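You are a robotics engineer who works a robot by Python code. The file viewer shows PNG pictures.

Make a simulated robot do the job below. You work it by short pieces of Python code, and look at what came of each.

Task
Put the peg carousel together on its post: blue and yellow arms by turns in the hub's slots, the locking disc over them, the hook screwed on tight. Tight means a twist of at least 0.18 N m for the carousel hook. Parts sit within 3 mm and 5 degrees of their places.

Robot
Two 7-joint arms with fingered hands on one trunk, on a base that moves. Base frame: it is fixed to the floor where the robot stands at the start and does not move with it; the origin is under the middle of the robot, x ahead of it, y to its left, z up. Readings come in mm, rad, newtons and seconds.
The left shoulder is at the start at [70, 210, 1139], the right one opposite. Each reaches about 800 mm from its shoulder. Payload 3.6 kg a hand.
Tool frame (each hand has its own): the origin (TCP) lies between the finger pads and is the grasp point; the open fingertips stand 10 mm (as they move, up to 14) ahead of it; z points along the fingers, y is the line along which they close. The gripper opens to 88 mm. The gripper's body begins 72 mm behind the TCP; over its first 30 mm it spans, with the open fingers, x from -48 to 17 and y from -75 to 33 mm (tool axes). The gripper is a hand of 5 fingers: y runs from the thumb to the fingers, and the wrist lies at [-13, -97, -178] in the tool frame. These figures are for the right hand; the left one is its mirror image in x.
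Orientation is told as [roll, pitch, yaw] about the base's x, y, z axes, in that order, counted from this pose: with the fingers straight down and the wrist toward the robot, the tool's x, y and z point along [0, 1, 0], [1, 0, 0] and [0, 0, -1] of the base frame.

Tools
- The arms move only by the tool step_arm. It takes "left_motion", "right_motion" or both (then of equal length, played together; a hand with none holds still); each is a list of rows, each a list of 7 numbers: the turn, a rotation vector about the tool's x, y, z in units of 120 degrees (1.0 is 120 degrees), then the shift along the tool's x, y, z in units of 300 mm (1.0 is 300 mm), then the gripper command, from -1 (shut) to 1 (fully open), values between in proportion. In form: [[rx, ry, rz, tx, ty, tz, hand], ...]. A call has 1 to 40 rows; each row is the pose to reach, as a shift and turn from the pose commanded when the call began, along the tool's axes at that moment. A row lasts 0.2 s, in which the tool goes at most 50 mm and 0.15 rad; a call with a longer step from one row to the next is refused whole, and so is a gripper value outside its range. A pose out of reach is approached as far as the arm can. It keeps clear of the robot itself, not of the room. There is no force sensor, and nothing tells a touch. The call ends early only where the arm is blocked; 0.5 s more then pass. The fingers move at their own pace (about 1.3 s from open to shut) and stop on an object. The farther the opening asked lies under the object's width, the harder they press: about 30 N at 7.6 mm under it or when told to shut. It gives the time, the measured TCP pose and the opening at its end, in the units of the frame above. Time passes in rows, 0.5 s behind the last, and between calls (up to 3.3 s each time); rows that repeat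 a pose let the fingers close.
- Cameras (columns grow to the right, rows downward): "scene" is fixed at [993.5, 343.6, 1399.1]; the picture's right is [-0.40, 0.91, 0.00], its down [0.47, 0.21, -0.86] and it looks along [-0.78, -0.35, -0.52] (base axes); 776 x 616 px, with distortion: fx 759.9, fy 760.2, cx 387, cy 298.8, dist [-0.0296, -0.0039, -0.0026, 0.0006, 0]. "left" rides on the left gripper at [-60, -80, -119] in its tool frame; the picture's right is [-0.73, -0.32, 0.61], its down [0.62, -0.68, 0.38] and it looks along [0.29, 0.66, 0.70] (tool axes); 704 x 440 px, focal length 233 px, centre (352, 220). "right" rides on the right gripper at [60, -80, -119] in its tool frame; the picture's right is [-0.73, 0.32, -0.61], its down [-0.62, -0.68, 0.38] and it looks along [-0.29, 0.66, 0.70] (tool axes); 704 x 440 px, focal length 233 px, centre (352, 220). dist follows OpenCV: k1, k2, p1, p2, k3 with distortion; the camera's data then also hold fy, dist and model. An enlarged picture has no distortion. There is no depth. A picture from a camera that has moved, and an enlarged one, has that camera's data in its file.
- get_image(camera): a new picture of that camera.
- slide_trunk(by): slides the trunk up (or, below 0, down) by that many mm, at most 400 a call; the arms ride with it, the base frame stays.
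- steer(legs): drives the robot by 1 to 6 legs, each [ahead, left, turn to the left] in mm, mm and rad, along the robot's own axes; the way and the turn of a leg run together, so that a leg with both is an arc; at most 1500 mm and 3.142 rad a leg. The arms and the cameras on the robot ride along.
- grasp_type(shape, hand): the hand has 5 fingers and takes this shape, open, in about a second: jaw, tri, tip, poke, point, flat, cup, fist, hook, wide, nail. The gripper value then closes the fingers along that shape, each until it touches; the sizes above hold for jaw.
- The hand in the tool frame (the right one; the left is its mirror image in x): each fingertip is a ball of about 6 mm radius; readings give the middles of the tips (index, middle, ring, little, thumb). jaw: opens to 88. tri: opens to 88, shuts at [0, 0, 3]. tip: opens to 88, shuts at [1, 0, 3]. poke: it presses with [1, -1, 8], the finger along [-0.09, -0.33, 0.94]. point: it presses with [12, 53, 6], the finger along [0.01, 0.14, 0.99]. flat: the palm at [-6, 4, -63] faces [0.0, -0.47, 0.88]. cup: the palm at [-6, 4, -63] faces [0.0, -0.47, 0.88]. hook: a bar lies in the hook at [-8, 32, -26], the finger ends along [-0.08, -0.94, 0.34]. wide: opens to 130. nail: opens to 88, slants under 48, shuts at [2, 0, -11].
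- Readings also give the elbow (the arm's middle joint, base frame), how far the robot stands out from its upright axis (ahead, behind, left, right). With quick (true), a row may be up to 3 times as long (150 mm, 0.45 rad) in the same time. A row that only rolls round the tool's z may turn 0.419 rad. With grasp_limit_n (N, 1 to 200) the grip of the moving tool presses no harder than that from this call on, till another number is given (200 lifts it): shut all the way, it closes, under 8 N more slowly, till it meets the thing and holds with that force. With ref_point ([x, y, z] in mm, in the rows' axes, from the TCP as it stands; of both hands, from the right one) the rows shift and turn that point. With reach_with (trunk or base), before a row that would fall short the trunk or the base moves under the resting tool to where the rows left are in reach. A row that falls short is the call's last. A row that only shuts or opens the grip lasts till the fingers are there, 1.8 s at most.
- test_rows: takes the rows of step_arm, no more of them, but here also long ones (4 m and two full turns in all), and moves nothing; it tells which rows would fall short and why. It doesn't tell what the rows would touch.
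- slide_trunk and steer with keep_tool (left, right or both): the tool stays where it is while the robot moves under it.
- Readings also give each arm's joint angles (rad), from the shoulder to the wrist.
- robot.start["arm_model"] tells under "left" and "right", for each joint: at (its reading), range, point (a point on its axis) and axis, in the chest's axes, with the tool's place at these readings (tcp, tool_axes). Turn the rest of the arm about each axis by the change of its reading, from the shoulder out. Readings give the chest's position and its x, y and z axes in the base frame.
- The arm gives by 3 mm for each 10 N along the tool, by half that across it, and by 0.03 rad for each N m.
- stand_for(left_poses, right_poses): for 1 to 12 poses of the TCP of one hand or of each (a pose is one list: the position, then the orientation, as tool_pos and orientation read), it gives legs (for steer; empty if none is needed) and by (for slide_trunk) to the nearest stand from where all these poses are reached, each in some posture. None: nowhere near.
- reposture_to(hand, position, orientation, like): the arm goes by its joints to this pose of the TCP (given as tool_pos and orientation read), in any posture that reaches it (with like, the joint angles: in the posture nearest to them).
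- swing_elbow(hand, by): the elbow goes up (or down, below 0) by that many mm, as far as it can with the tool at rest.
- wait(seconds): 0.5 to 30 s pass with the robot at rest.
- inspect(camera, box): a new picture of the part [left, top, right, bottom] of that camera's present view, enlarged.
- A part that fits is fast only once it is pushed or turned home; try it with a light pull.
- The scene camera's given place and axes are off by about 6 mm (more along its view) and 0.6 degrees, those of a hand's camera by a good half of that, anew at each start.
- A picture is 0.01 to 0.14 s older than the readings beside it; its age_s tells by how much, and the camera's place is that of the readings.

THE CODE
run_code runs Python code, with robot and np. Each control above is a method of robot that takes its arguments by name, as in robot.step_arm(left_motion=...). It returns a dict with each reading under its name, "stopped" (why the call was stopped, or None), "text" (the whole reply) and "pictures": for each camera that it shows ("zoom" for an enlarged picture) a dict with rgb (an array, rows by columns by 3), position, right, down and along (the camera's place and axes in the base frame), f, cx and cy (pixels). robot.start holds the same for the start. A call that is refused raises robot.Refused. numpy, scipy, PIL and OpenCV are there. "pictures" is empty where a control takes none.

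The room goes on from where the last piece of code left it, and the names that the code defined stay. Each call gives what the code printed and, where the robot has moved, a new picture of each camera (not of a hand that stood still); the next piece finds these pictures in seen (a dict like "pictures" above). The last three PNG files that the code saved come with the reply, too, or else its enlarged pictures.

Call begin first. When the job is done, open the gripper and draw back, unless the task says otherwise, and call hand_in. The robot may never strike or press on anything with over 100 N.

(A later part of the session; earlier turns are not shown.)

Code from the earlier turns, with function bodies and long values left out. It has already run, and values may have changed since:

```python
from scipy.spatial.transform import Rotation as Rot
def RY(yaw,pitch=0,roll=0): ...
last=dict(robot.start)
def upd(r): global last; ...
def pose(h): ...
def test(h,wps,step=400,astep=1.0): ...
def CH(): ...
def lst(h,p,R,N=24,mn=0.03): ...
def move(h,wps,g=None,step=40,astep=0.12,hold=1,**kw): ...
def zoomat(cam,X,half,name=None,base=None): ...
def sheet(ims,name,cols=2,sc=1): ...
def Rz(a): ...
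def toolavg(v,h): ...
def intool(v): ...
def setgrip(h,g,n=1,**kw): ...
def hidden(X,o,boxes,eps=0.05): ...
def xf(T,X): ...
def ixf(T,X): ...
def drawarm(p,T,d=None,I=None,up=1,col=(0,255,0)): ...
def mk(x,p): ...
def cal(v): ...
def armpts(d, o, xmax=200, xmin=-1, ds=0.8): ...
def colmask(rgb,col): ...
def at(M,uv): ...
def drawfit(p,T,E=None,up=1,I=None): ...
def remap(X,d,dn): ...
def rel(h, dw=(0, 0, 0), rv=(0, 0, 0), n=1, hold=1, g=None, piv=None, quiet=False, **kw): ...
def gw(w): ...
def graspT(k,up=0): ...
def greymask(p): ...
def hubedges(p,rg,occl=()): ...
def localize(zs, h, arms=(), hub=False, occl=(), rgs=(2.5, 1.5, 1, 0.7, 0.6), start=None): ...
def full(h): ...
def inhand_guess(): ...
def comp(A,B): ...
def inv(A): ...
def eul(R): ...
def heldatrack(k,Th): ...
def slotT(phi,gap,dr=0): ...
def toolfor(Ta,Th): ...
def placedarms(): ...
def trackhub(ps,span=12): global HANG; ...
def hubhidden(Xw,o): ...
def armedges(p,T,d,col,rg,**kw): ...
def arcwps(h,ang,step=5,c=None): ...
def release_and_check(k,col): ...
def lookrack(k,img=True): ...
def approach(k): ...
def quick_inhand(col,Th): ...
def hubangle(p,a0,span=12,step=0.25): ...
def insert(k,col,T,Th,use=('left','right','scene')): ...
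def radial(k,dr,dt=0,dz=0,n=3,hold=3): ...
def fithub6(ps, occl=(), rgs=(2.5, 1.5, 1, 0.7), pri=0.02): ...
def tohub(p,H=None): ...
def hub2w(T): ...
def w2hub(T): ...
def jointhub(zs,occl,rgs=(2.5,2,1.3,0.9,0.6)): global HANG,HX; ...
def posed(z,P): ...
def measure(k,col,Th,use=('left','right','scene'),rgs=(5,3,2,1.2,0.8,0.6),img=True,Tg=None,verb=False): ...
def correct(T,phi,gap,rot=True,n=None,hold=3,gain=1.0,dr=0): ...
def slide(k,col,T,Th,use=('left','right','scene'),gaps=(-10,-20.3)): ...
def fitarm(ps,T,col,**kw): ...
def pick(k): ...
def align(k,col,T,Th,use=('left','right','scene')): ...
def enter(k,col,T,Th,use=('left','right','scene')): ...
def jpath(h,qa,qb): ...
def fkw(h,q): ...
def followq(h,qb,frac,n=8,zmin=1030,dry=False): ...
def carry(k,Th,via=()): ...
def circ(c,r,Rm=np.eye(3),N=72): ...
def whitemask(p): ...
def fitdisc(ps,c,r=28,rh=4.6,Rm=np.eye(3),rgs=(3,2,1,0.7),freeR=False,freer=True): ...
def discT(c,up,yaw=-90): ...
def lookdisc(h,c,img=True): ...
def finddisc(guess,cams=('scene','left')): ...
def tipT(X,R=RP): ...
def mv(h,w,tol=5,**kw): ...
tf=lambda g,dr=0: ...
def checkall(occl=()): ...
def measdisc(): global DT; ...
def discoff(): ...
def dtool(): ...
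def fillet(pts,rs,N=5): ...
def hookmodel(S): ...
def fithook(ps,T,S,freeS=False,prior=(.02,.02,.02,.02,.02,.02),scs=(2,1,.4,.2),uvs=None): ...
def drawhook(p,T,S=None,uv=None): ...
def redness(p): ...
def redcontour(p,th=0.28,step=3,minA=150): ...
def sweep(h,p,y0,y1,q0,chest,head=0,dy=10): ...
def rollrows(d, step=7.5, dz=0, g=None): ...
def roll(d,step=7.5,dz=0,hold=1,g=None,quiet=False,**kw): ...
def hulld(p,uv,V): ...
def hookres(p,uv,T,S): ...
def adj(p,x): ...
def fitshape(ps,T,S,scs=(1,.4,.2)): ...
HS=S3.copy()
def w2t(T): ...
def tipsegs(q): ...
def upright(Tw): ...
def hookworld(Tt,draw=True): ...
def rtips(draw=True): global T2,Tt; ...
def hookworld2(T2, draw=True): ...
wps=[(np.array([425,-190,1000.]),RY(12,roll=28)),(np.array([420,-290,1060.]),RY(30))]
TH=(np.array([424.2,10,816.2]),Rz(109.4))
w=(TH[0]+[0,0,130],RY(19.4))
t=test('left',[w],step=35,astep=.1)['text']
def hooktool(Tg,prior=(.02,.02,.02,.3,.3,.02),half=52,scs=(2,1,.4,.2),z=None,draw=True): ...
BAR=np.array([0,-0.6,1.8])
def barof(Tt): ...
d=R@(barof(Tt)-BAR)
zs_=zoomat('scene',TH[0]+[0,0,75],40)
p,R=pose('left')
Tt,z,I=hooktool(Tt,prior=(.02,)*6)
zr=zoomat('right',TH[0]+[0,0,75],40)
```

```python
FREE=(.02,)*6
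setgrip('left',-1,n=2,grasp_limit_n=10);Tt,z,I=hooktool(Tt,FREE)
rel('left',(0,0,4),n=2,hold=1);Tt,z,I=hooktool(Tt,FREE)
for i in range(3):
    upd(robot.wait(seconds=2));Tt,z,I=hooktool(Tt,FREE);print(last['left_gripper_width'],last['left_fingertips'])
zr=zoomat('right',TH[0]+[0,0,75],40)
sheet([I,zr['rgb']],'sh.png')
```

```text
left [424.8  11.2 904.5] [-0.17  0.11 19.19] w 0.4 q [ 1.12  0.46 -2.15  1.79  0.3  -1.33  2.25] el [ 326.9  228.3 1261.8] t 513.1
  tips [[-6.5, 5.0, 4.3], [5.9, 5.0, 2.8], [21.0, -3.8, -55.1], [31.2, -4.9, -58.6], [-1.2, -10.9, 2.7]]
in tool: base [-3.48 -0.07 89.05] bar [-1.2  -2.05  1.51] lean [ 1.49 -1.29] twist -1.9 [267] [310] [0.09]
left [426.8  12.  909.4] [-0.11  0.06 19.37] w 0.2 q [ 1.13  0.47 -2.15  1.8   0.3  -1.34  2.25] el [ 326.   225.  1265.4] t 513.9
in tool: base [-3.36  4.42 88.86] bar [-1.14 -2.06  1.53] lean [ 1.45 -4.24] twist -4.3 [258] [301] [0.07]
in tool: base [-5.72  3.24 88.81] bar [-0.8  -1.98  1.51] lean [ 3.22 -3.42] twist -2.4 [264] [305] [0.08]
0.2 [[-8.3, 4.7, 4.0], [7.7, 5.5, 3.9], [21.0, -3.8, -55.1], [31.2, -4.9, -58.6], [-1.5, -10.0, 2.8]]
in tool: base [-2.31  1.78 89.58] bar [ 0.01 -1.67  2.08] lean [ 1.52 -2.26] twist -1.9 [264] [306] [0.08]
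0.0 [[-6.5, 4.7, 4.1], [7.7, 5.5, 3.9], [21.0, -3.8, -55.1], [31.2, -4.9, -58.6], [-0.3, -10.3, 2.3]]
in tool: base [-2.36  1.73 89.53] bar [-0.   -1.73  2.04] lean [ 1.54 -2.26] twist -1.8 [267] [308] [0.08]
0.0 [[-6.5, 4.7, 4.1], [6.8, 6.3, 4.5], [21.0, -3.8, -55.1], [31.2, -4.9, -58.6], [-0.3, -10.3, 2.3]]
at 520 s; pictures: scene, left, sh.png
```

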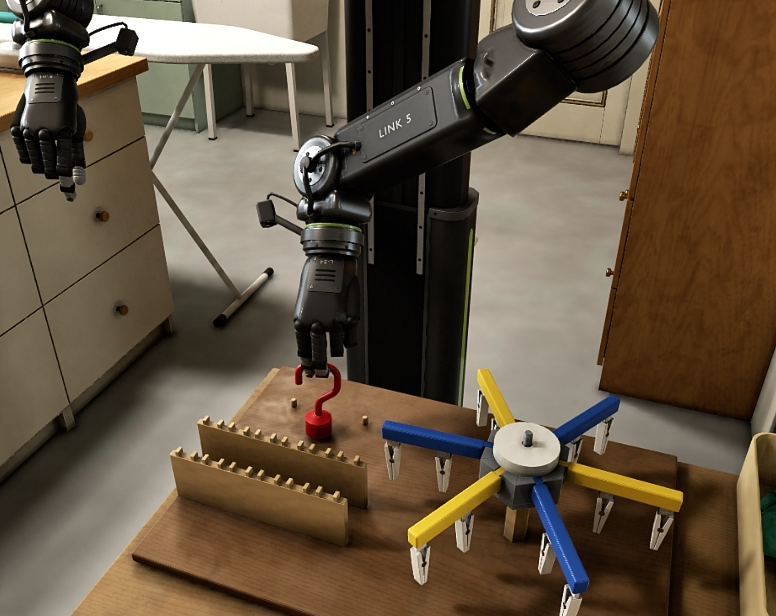

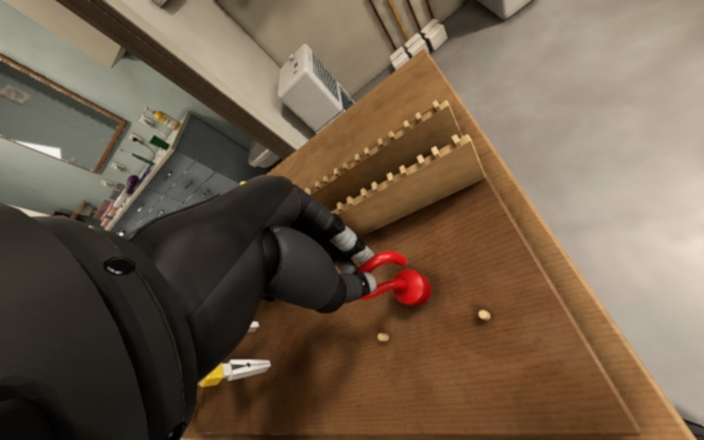

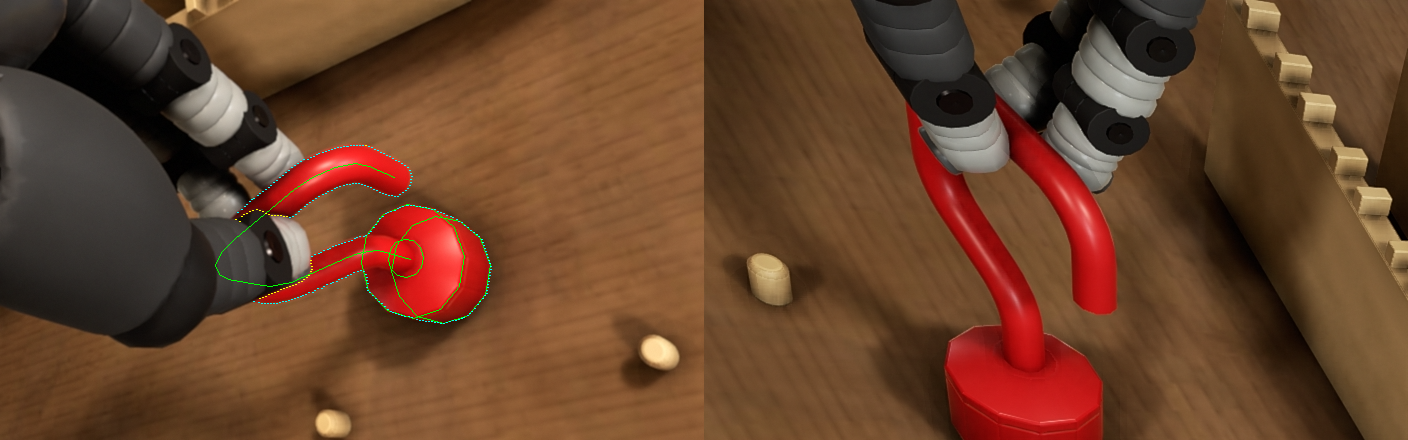

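```python
setgrip('left',-1,n=2,grasp_limit_n=16);Tt,z,I=hooktool(Tt,FREE)
for i in range(2):
    upd(robot.wait(seconds=2));Tt,z,I=hooktool(Tt,FREE);print(last['left_gripper_width'],last['left_fingertips'])
rel('left',(8,10,0),rv=(0,0,-15),n=3,hold=1);Tt,z,I=hooktool(Tt,FREE)
upd(robot.wait(seconds=2));Tt,z,I=hooktool(Tt,FREE);I.save('a.png')
```

```text
left [426.7  11.9 909.4] [-0.11  0.11 19.25] w 0.0 q [ 1.13  0.47 -2.15  1.8   0.3  -1.34  2.25] el [ 326.   225.  1265.4] t 520.3
  tips [[-7.8, 4.0, 4.1], [6.6, 6.6, 5.7], [21.0, -3.8, -55.1], [31.2, -4.9, -58.6], [1.6, -10.3, 2.8]]
in tool: base [-10.86  -1.98  88.88] bar [-0.64 -1.89  1.88] lean [6.69 0.06] twist 6.4 [288] [324] [0.07]
in tool: base [-14.15  -2.27  88.16] bar [-1.43 -1.63  1.5 ] lean [8.32 0.42] twist 3.1 [288] [322] [0.07]
0.0 [[-8.9, 3.9, 4.8], [5.6, 6.0, 3.3], [21.0, -3.8, -55.1], [31.2, -4.9, -58.6], [-1.2, -10.7, 3.0]]
in tool: base [-12.07  -0.63  88.45] bar [-1.85 -1.77  1.46] lean [ 6.68 -0.74] twist 0.8 [276] [314] [0.07]
0.0 [[-9.4, 4.6, 4.1], [6.4, 4.3, 4.2], [21.0, -3.8, -55.1], [31.2, -4.9, -58.6], [-1.2, -10.7, 3.0]]
left [434.   21.6 911.3] [0.29 0.23 4.3 ] w 0.0 q [ 1.18  0.54 -2.21  1.83  0.19 -1.14  2.09] el [ 323.5  249.  1279.2] t 525.4
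in tool: base [-12.29  -0.17  88.13] bar [-2.38 -1.73  1.11] lean [ 6.48 -1.03] twist -2.2 [274] [312] [0.1]
in tool: base [-9.57  5.66 88.02] bar [-2.88 -1.49  0.97] lean [ 4.38 -4.67] twist -22.1 [268] [298] [0.09]
at 527 s; pictures: scene, left, a.png
```

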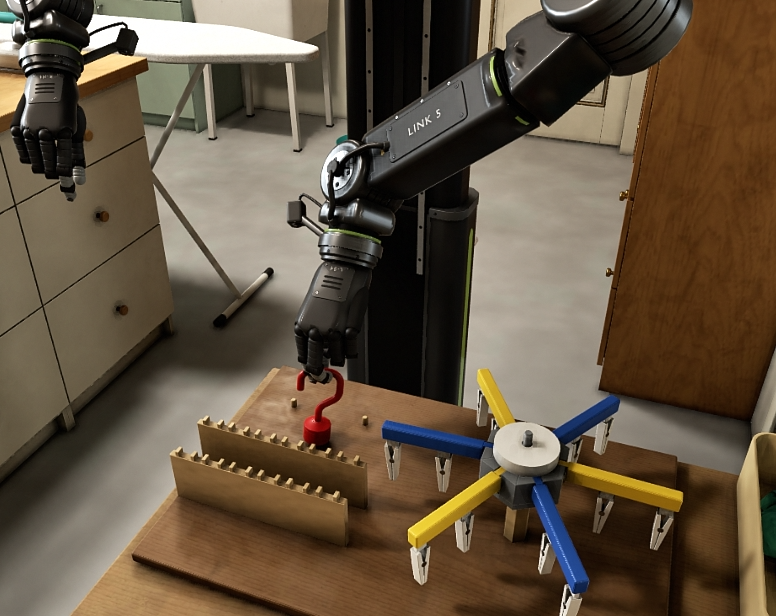

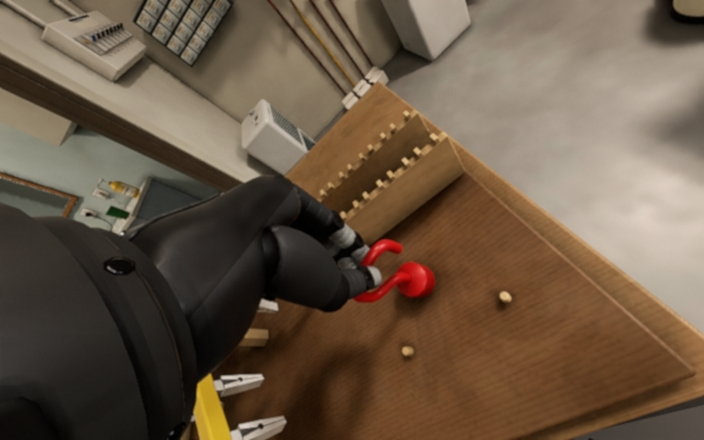

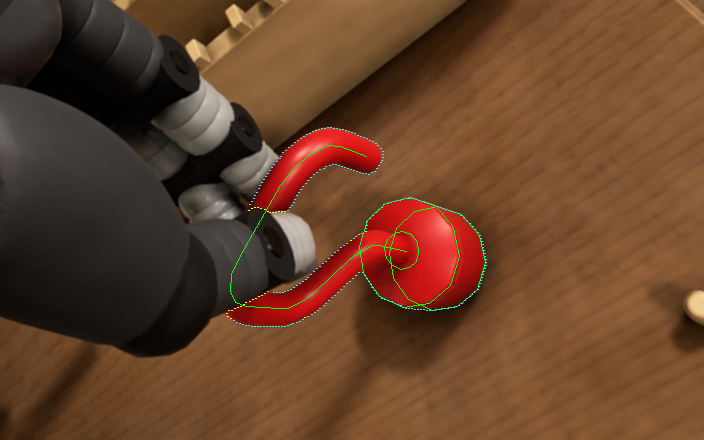

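```python
Tw=comp(pose('left'),Tt);print(Tw[0],eul(Tw[1]))
rel('left',(0,0,817.0-Tw[0][2]),rv=upright(Tw),piv=Tw[0],n=3,hold=1,grasp_limit_n=6)
Tt,z,I=hooktool(Tt,FREE);Tw=comp(pose('left'),Tt);print(Tw[0],eul(Tw[1]));I.save('a.png')
```

```text
[439.99  12.52 823.23] [ -2.53   5.59 116.4 ]
left [440.8  15.3 905.4] [4.07 4.76 4.53] w 1.0 q [ 1.21  0.47 -2.2   1.75  0.37 -1.12  1.98] el [ 335.5  228.3 1284.7] t 528.7
in tool: base [-21.44  -7.47  84.54] bar [ 0.1  -1.98 -0.18] lean [14.09  3.59] twist 4.3 [320] [351] [0.08]
[427.5   -1.19 820.46] [ 7.67 10.74 91.19]
at 529 s; pictures: scene, left, a.png
```

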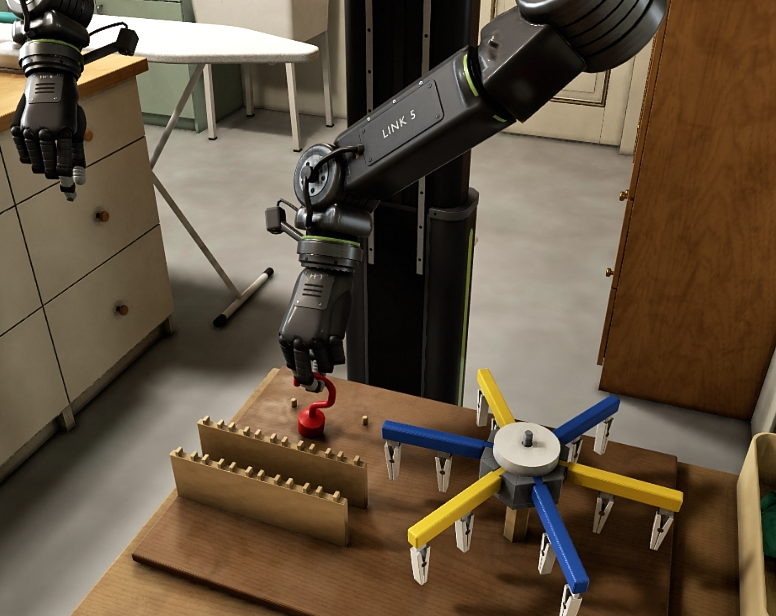

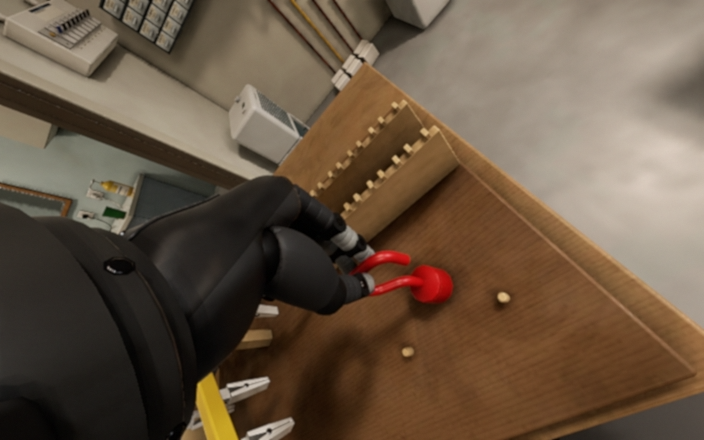

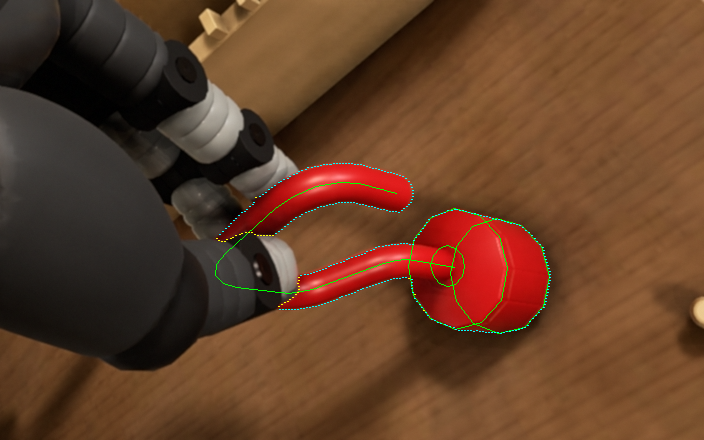

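```python
upd(robot.wait(seconds=1));Tt,z,I=hooktool(Tt,FREE);Tw=comp(pose('left'),Tt);print(Tw[0],eul(Tw[1]))
rel('left',(0,0,820.5-Tw[0][2]),rv=upright(Tw),piv=Tw[0],n=5,hold=2)
Tt,z,I=hooktool(Tt,FREE);Tw=comp(pose('left'),Tt);print(Tw[0],eul(Tw[1]))
for i in range(3):
    upd(robot.wait(seconds=1.5));Tt,z,I=hooktool(Tt,FREE);print(last['left_gripper_width'],last['left_fingertips'])
Tw=comp(pose('left'),Tt);print(Tw[0],eul(Tw[1]));I.save('a.png')
```

```text
in tool: base [-21.86  -7.14  84.45] bar [-0.77 -2.3  -0.43] lean [13.79  3.17] twist 2.0 [302] [333] [0.09]
[427.67  -1.79 820.39] [ 7.66 10.11 93.45]
left [430.4  -0.6 906.1] [13.98 -3.27  4.64] w 0.8 q [ 1.18  0.3  -2.26  1.73  0.34 -1.41  2.04] el [ 346.   181.9 1269.1] t 531.4
in tool: base [-23.42  -1.46  85.81] bar [-1.   -1.77  1.13] lean [14.66 -0.21] twist -0.8 [293] [323] [0.09]
[434.16  -2.29 817.24] [-3.46  0.89 95.38]
in tool: base [-21.55   1.75  86.6 ] bar [-1.59 -1.65  1.37] lean [13.05 -2.22] twist -5.2 [284] [318] [0.09]
0.0 [[-8.0, 6.6, 3.8], [7.0, 5.5, 4.1], [21.0, -3.8, -55.1], [31.2, -4.9, -58.6], [-2.3, -11.4, 3.8]]
in tool: base [-24.82   6.94  85.  ] bar [-1.04 -2.17  1.18] lean [15.55 -5.96] twist -1.9 [270] [296] [0.07]
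0.0 [[-7.5, 5.3, 4.0], [7.0, 5.5, 4.1], [21.0, -3.8, -55.1], [31.2, -4.9, -58.6], [-1.4, -11.4, 3.5]]
in tool: base [-24.85   6.92  84.97] bar [-1.05 -2.18  1.16] lean [15.57 -5.95] twist -1.9 [269] [296] [0.08]
0.0 [[-7.5, 5.3, 4.0], [7.0, 5.5, 4.1], [21.0, -3.8, -55.1], [31.2, -4.9, -58.6], [-1.4, -11.4, 3.5]]
[442.7   -3.11 818.18] [-9.17  2.17 96.37]
at 536 s; pictures: scene, left, a.png
```

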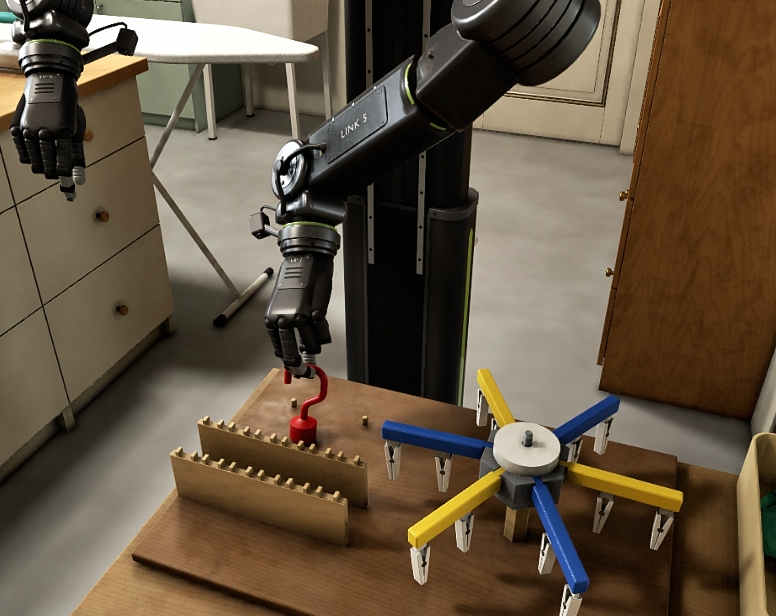

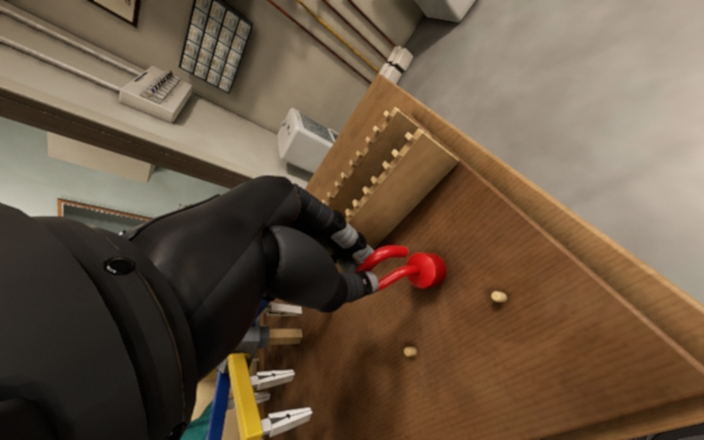

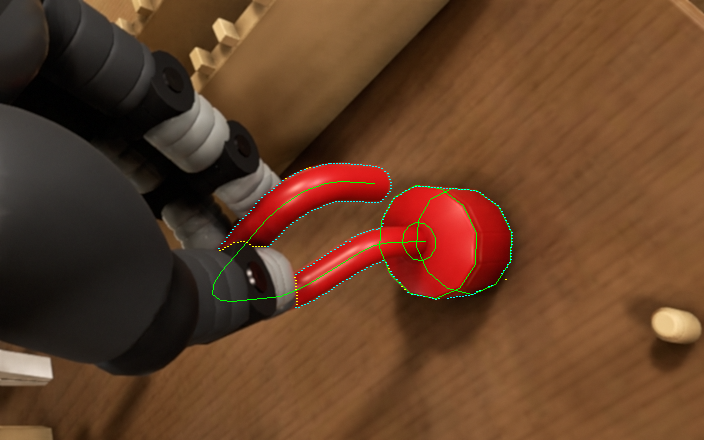

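```python
rel('left',(0,0,816.6-Tw[0][2]),rv=upright(Tw),piv=Tw[0],n=4,hold=1)
Tt,z,I=hooktool(Tt,FREE);Tw=comp(pose('left'),Tt);print(Tw[0],eul(Tw[1]))
tilt=np.degrees(np.arccos(Tw[1][2,2]));print('tilt',tilt)
if tilt<8:
    setgrip('left',gw(16),n=1);setgrip('left',gw(36),n=1)
    Tt,z,I=hooktool(Tt,FREE);Tw=comp(pose('left'),Tt);print(Tw[0],eul(Tw[1]))
I.save('a.png')
```

```text
left [444.1  -2.8 905.3] [16.04  6.13  4.76] w 0.4 q [ 1.22  0.3  -2.2   1.64  0.55 -1.29  1.84] el [ 351.4  180.4 1279.7] t 537.1
in tool: base [-26.     8.37  84.24] bar [-0.84 -1.57  0.93] lean [16.46 -6.5 ] twist -4.7 [280] [305] [0.08]
[443.15  -4.59 816.77] [-0.32  0.79 99.32]
tilt 0.8505297457876828
left [444.1  -2.7 905.4] [15.93  6.13  4.76] w 13.7 q [ 1.22  0.3  -2.2   1.64  0.55 -1.29  1.84] el [ 351.4  180.4 1279.7] t 538.7
  tips [[-6.3, 13.9, 3.7], [8.5, 14.2, 3.2], [20.6, -5.9, -48.2], [31.0, -7.1, -52.1], [-0.3, -14.7, 2.6]]
left [444.1  -2.7 905.4] [15.93  6.13  4.76] w 34.9 q [ 1.22  0.3  -2.2   1.64  0.55 -1.29  1.84] el [ 351.4  180.4 1279.7] t 539.6
  tips [[-7.9, 24.6, 3.7], [7.6, 23.8, 2.7], [20.6, -6.6, -46.5], [31.0, -7.1, -52.1], [0.0, -24.8, 2.8]]
in tool: base [-28.8    9.2   84.88] bar [-4.93  0.44  1.05] lean [15.61 -5.73] twist -1.9 [341] [350] [0.08]
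[444.05  -7.12 815.41] [ 0.39 -0.05 96.58]
at 540 s; pictures: scene, left, a.png
```

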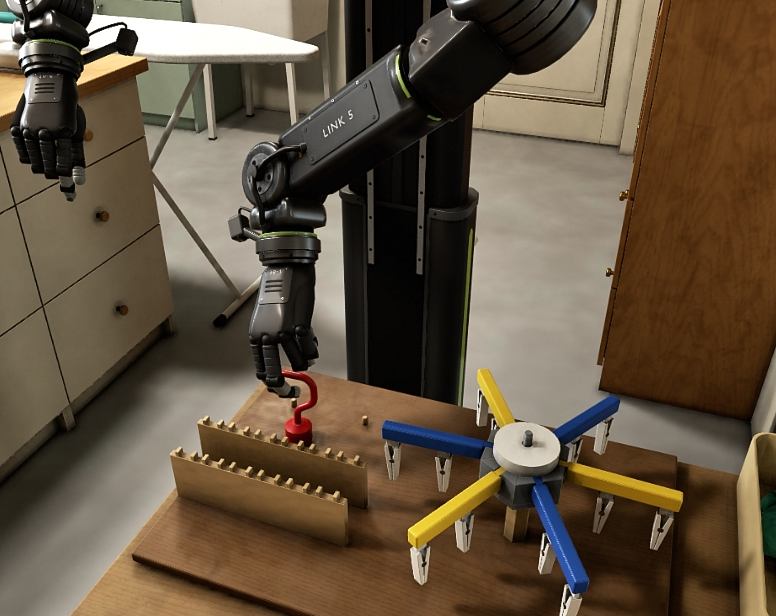

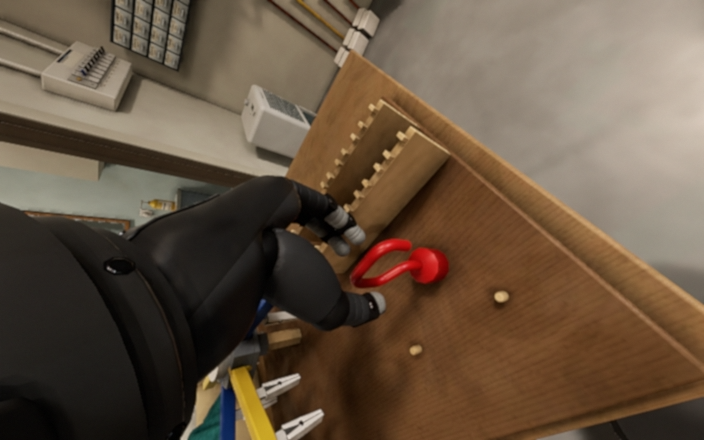

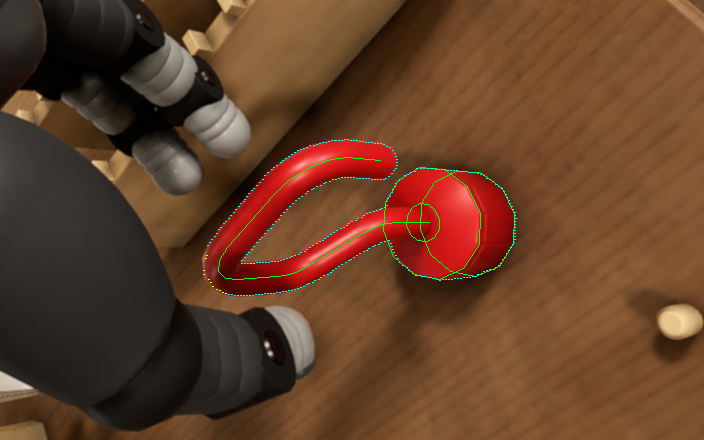

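```python
TH=(np.array([444.0,-7.0,816.2]),Rz(96.6))
p,R=pose('left');mv('left',(p-R[:,2]*20,R),step=10,hold=0)
mv('left',(np.array([430,40,985.]),RY(0)),step=25,astep=.08)
def RT(psi,phi):
    return RY(psi)@Rot.from_euler('y',-phi,degrees=True).as_matrix()
print(RT(0,40).T)
PS=np.array([479.6,251,958.])
for psi in (120,90,60,30,0,-30,-60,-90):
    print('hub',psi,[(round(float(m),2),q) for m,q in lst('left',PS,RT(psi,40),N=12)[:3]])
for psi in (96,60,30,6):
    print('pick',psi,[(round(float(m),2),q) for m,q in lst('left',TH[0]+[0,0,13],RT(psi,40),N=12)[:3]])
```

```text
left [447.6  -7.9 924.7] [15.93  6.13  4.76] w 34.9 q [ 1.26  0.3  -2.19  1.68  0.59 -1.31  1.84] el [ 356.5  177.7 1291.3] t 540.5
left [431.4  41.  985.2] [ 0.17 -0.4  -0.06] w 34.9 q [ 1.36  0.71 -2.22  2.09  0.24 -1.16  1.96] el [ 317.   293.1 1330.4] t 542.0
[[ 0.    0.77 -0.64]
 [ 1.    0.    0.  ]
 [ 0.   -0.64 -0.77]]
hub 120 [(0.16, array([ 0.1 , -0.24,  0.25,  1.56,  2.02,  1.26, -0.92])), (0.16, array([ 0.1 , -0.24,  0.25,  1.56, -1.12, -1.26,  2.23]))]
hub 90 [(0.41, array([-0.14,  0.01,  0.13,  1.78, -0.65, -1.  ,  1.87])), (0.38, array([-0.13, -0.02,  0.16,  1.78,  2.48,  0.98, -1.31]))]
hub 60 [(0.7, array([-0.25,  0.3 ,  0.14,  1.8 , -0.02, -0.72,  1.38])), (0.12, array([ 1.32, -0.29,  2.45,  1.8 ,  0.13, -1.11, -1.3 ])), (0.1, array([ 1.33,  1.  , -2.47,  1.8 , -0.24, -1.02, -2.9 ]))]
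hub 30 [(0.89, array([-0.23,  0.64,  0.04,  1.63,  0.93, -0.53,  0.58])), (0.89, array([ 0.04,  1.14, -0.72,  1.63, -0.03, -0.2 ,  2.11])), (0.89, array([-0.16,  0.96, -0.33,  1.63,  0.67, -0.27,  1.2 ]))]
hub 0 [(0.99, array([ 0.77,  1.17, -1.58,  1.29,  0.02,  0.42,  2.02])), (0.79, array([ 0.11,  0.97, -0.48,  1.29,  2.07, -0.62, -0.46])), (0.24, array([ 0.06,  0.45,  0.32,  1.29, -1.86,  1.17,  2.76]))]
hub -30 [(0.36, array([ 1.05,  0.89, -2.  ,  0.77, -0.  ,  1.06,  1.88]))]
hub -60 []
hub -90 []
pick 96 [(0.15, array([ 0.05, -0.25, -0.43,  0.95,  1.94,  1.26, -0.29])), (0.15, array([ 0.05, -0.25, -0.43,  0.95, -1.21, -1.26,  2.86]))]
pick 60 [(0.52, array([-0.06,  0.12, -0.67,  1.31,  2.18,  0.89, -0.64])), (0.51, array([-0.07,  0.11, -0.65,  1.31, -0.98, -0.88,  2.49])), (0.05, array([ 0.77,  0.27, -2.12,  1.31, -0.1 , -1.36, -2.95]))]
pick 30 [(0.79, array([ 0.  ,  0.38, -0.79,  1.38, -0.69, -0.48,  2.22])), (0.44, array([ 0.13,  0.47, -1.03,  1.38,  2.43,  0.57, -0.7 ])), (0.11, array([-0.22, -0.2 ,  0.06,  1.38, -2.75,  0.3 , -2.89]))]
pick 6 [(0.96, array([ 0.24,  0.56, -1.08,  1.29, -0.42, -0.14,  2.04])), (0.71, array([ 0.65,  0.61, -1.78,  1.29,  2.16,  0.41, -0.05])), (0.45, array([ 0.06,  0.43, -0.7 ,  1.29, -2.41,  0.18, -2.55]))]
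at 542 s; pictures: scene, left
```

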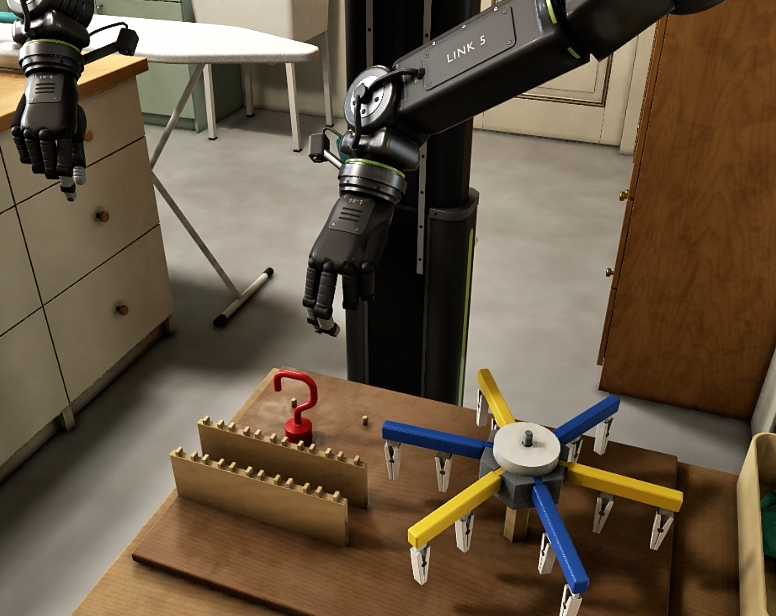

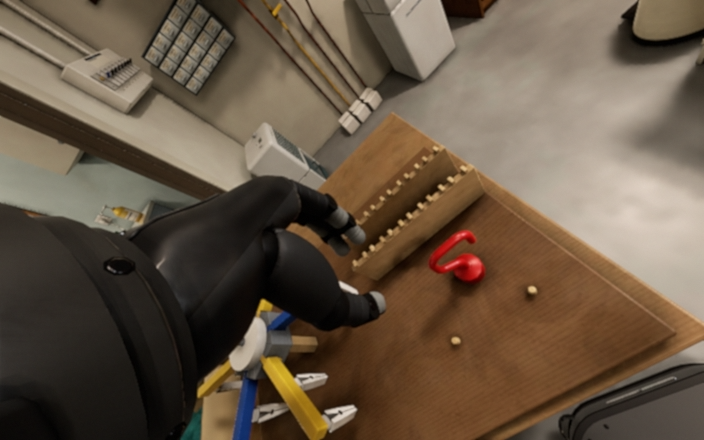

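```python
PSI,PHI=51.6,38
RG=RT(PSI,PHI);PG=TH[0]+[0,0,11.3]-RG[:,2]*3
w1=(PG-RG[:,2]*100+[0,0,75],RG);w2=(PG-RG[:,2]*100,RG)
print(w1[0],w2[0],PG)
print(test('left',[w1,w2,(PG,RG)],step=25,astep=.09)['text'])
print([(round(float(m),2),q) for m,q in lst('left',w1[0],RG,N=14)])
```

```text
[394.3   32.39 983.67] [394.3   32.39 908.67] [442.55  -5.85 829.86]
every row is in reach
left fingertips at the last pose, as now bent (base frame): [[461.0, 7.0, 831.0], [452.0, 15.0, 822.0], [401.0, 17.0, 854.0], [392.0, 23.0, 852.0], [426.0, -27.0, 827.0]]
[(0.37, array([-0.46,  0.11, -0.35,  2.14, -0.6 , -0.94,  1.64])), (0.33, array([-0.41,  0.25, -0.45,  2.14,  2.54,  1.03, -1.35]))]
at 542 s; pictures: scene
```

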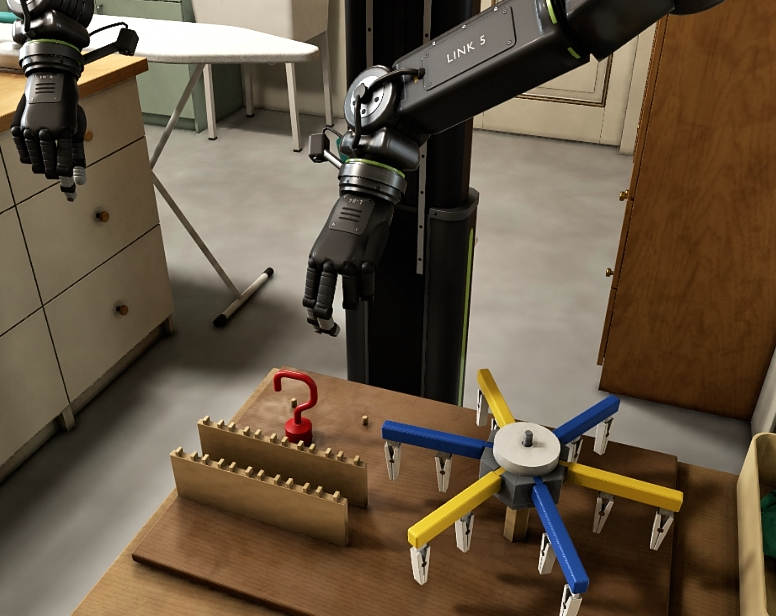

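```python
mv('left',w1,step=25,astep=.09,g=gw(52),hold=2);print(CH())
PS=np.array([479.6,251,957.])
for a,b in ((110,-20),(100,-30),(90,-40),(90,0)):
    wps=[(np.array([440,150,990.]),RT((PSI+a)/2,PHI)),(PS+[0,0,25],RT(a,PHI)),(PS,RT(a,PHI))]+[(PS,RT(x,PHI)) for x in np.arange(a-10,b-1,-10)]
    print(a,b,test('left',wps,step=60,astep=.2)['text'].split('\n')[0][:250])
```

```text
left [393.6  32.3 985.2] [-38.1    0.34  51.68] w 51.2 q [ 0.1   0.73 -1.1   2.16 -0.48 -1.4   2.4 ] el [ 114.3  294.9 1158. ] t 545.0
[   8.7 -101.3 1399.6]
110 -20 every row is in reach
100 -30 every row is in reach
90 -40 every row is in reach
90 0 every row is in reach
at 545 s; pictures: scene, left
```

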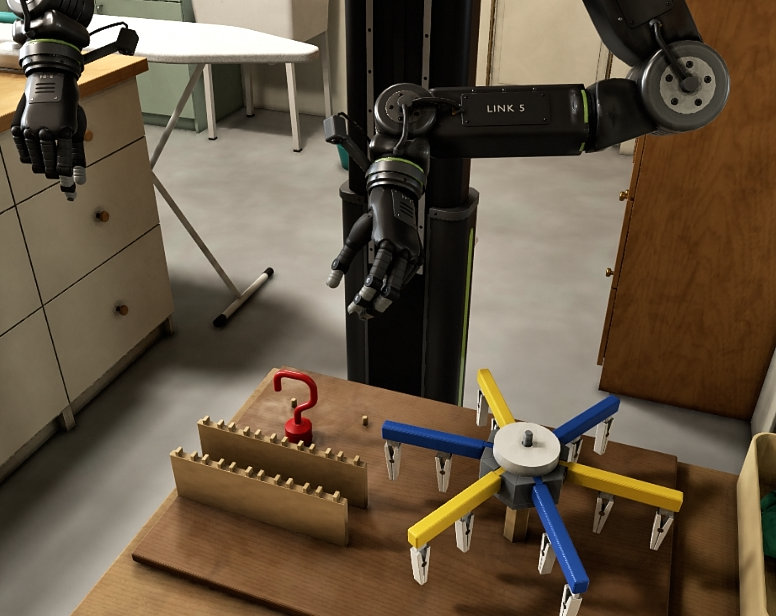

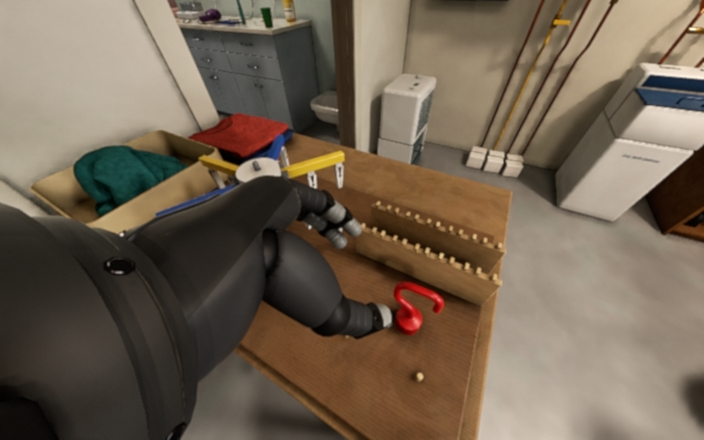

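```python
mv('left',w2,step=25,hold=1)
Tt,z,I=hooktool(w2t(TH));Tw=comp(toolavg(z,'left'),Tt);print(Tw[0],eul(Tw[1]))
def nutc(Tt): return Tt[0]+Tt[1]@[0,0,11.3]
p,R=pose('left');d=R@(nutc(Tt)-[0,-0.5,3+30]);print(d)
rel('left',d,n=4,hold=2)
Tt,z,I=hooktool(w2t(TH));print('nut centre in tool',nutc(Tt),last['left_fingertips'])
zs_=zoomat('scene',TH[0]+[-20,20,45],75);zr=zoomat('right',TH[0]+[-20,20,45],70)
sheet([I,zs_['rgb'],zr['rgb']],'sh.png')
```

```text
left [392.7  31.7 908. ] [-37.59  -0.11  51.45] w 51.2 q [-0.06  0.58 -0.95  1.88 -0.64 -1.15  2.41] el [  78.1  257.3 1129.7] t 546.4
in tool: base [  5.85   3.03 111.34] bar [-48.12   3.1   42.34] lean [-35.3    0.05] twist 51.8 [328] [367] [0.1]
[444.31  -4.75 816.27] [ 0.27 -0.33 96.45]
[ 36.08 -24.09 -54.34]
left [428.3   7.5 854.1] [-37.59  -0.11  51.45] w 51.2 q [ 0.03  0.41 -0.96  1.55 -0.69 -1.02  2.47] el [ 102.6  208.2 1106.3] t 547.6
in tool: base [ 6.55 -1.13 42.47] bar [-47.1   -0.83 -26.76] lean [-35.09   0.2 ] twist 51.7 [349] [370] [0.09]
nut centre in tool [-0.37 -1.09 33.54] [[-8.4, 32.2, 4.3], [8.0, 32.4, 2.6], [20.6, -6.6, -46.5], [31.0, -7.1, -52.1], [0.6, -32.1, 3.5]]
at 548 s; pictures: scene, left, sh.png
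```

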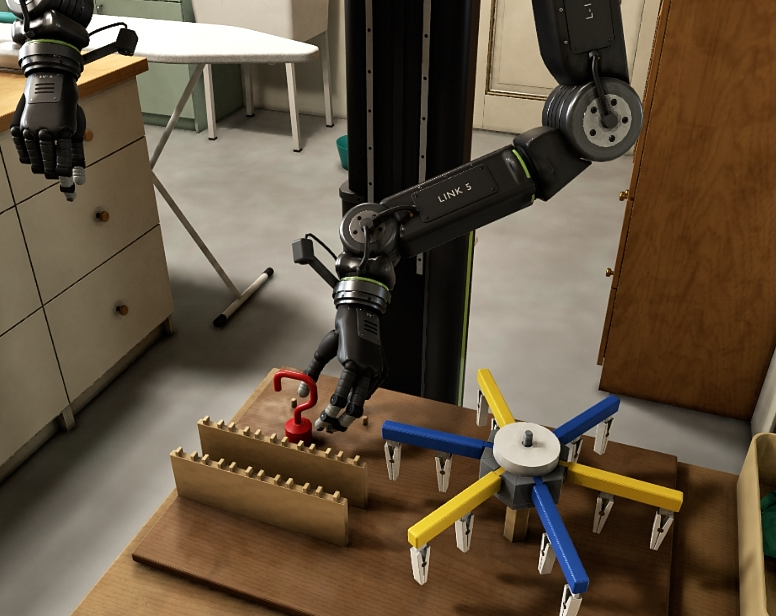

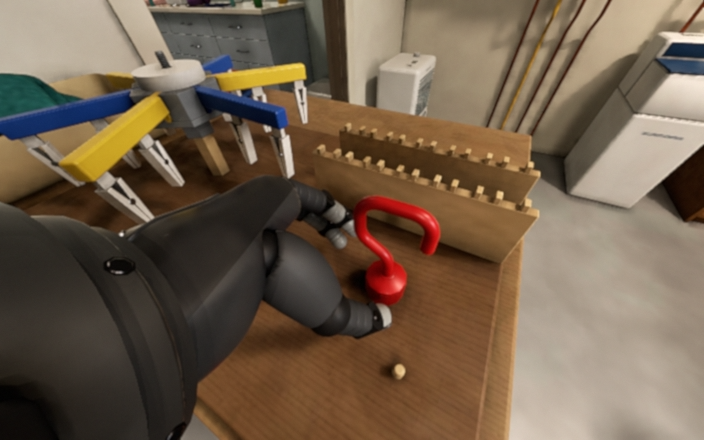

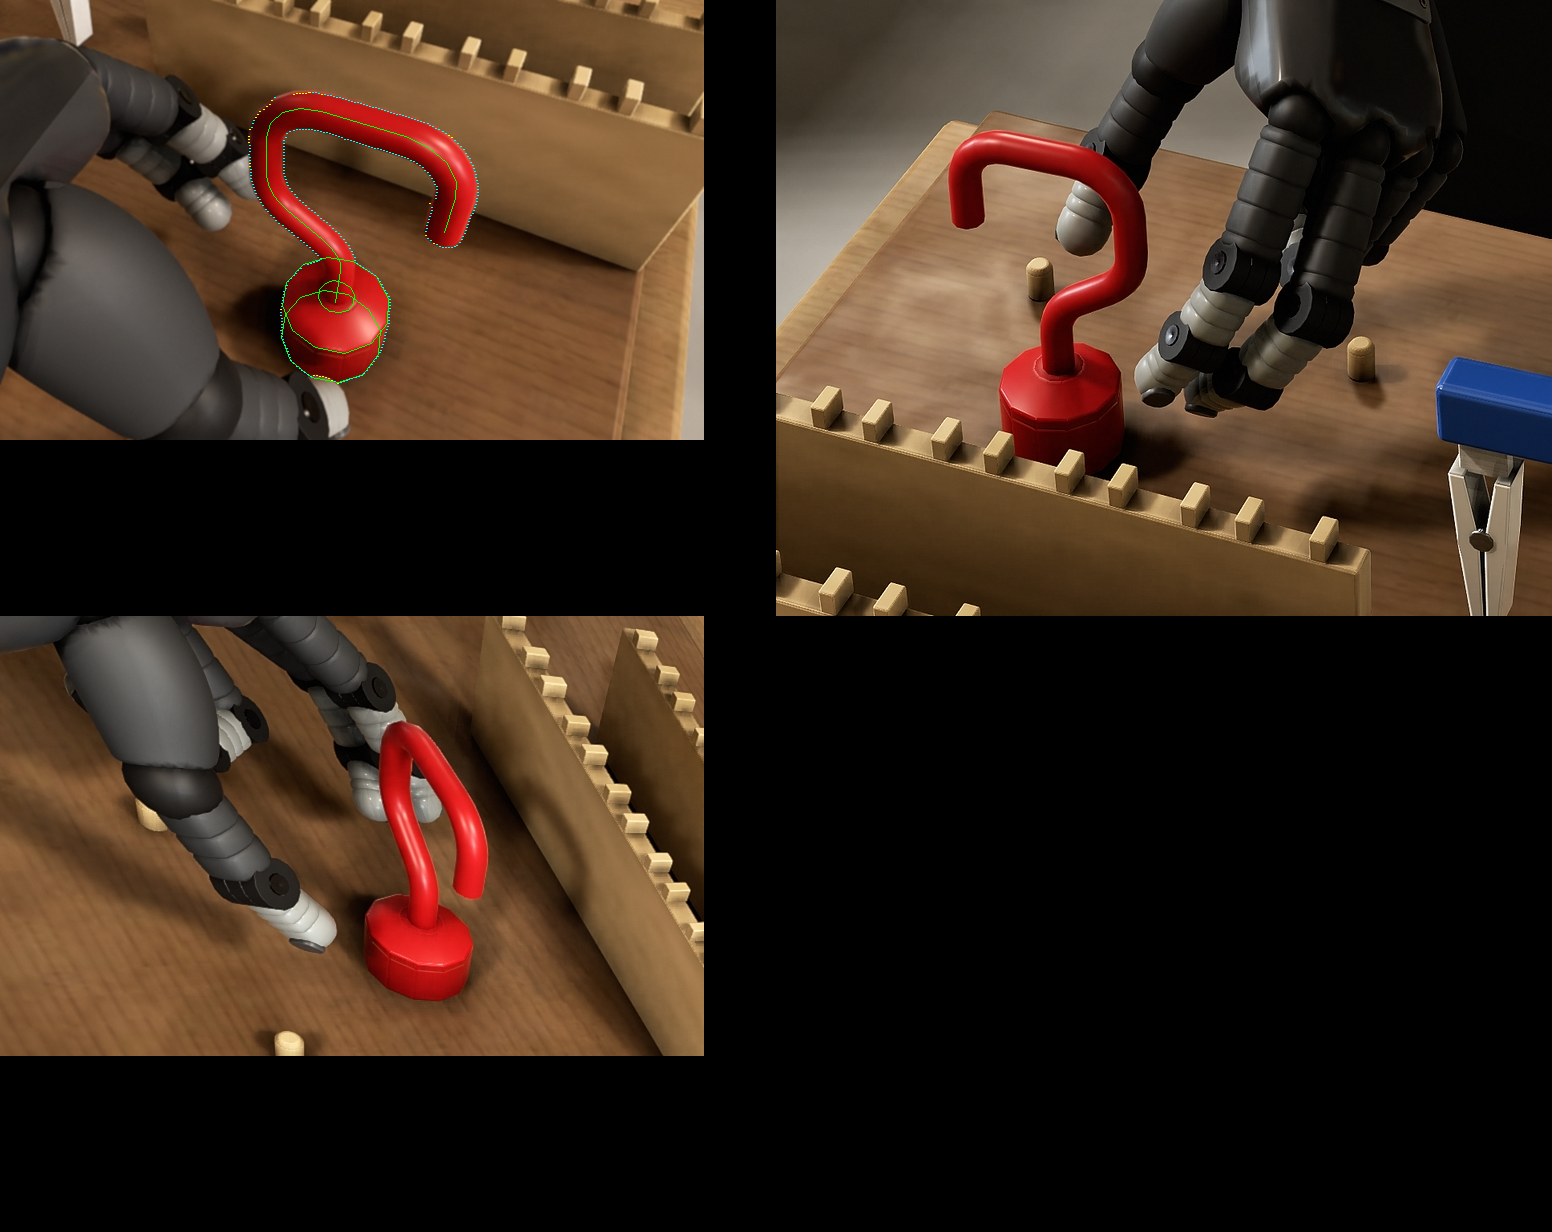

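```python
p,R=pose('left');d=R@(nutc(Tt)-[0,-0.8,3.3]);print(d)
rel('left',d,n=4,hold=2)
setgrip('left',gw(38),n=1,grasp_limit_n=6)
Tt,z,I=hooktool(w2t(TH));print('nut centre in tool',nutc(Tt))
p,R=pose('left');print('tips in hook frame',[ixf(Tt,np.array(last['left_fingertips'][i])) for i in (0,1,4)])
zs_=zoomat('scene',TH[0]+[-20,20,45],65);zr=zoomat('right',TH[0]+[-10,10,35],50)
sheet([I,zs_['rgb'],zr['rgb']],'sh.png')
```

```text
[ 14.5  -11.87 -23.74]
left [445.6  -5.1 829.5] [-37.59  -0.11  51.45] w 51.2 q [ 0.09  0.33 -0.98  1.38 -0.73 -0.96  2.53] el [ 120.2  186.5 1104.6] t 548.9
left [443.9  -4.4 829.6] [-37.59  -0.11  51.45] w 35.8 q [ 0.09  0.33 -0.98  1.38 -0.72 -0.96  2.52] el [ 120.2  186.5 1104.6] t 550.3
  tips [[-9.2, 24.7, 2.0], [7.4, 25.1, 3.4], [20.6, -6.6, -46.5], [31.0, -7.1, -52.1], [0.9, -24.3, 3.5]]
in tool: base [ 8.02  3.54 10.7 ] bar [-45.57   4.13 -58.59] lean [-35.05   0.38] twist 53.9 [306] [348] [0.14]
nut centre in tool [1.1  3.62 1.76]
tips in hook frame [array([  9.91, -20.33,  17.55]), array([ 18.55, -11.6 ,   6.29]), array([-21.41,  17.95,   9.86])]
at 550 s; pictures: scene, left, sh.png
```

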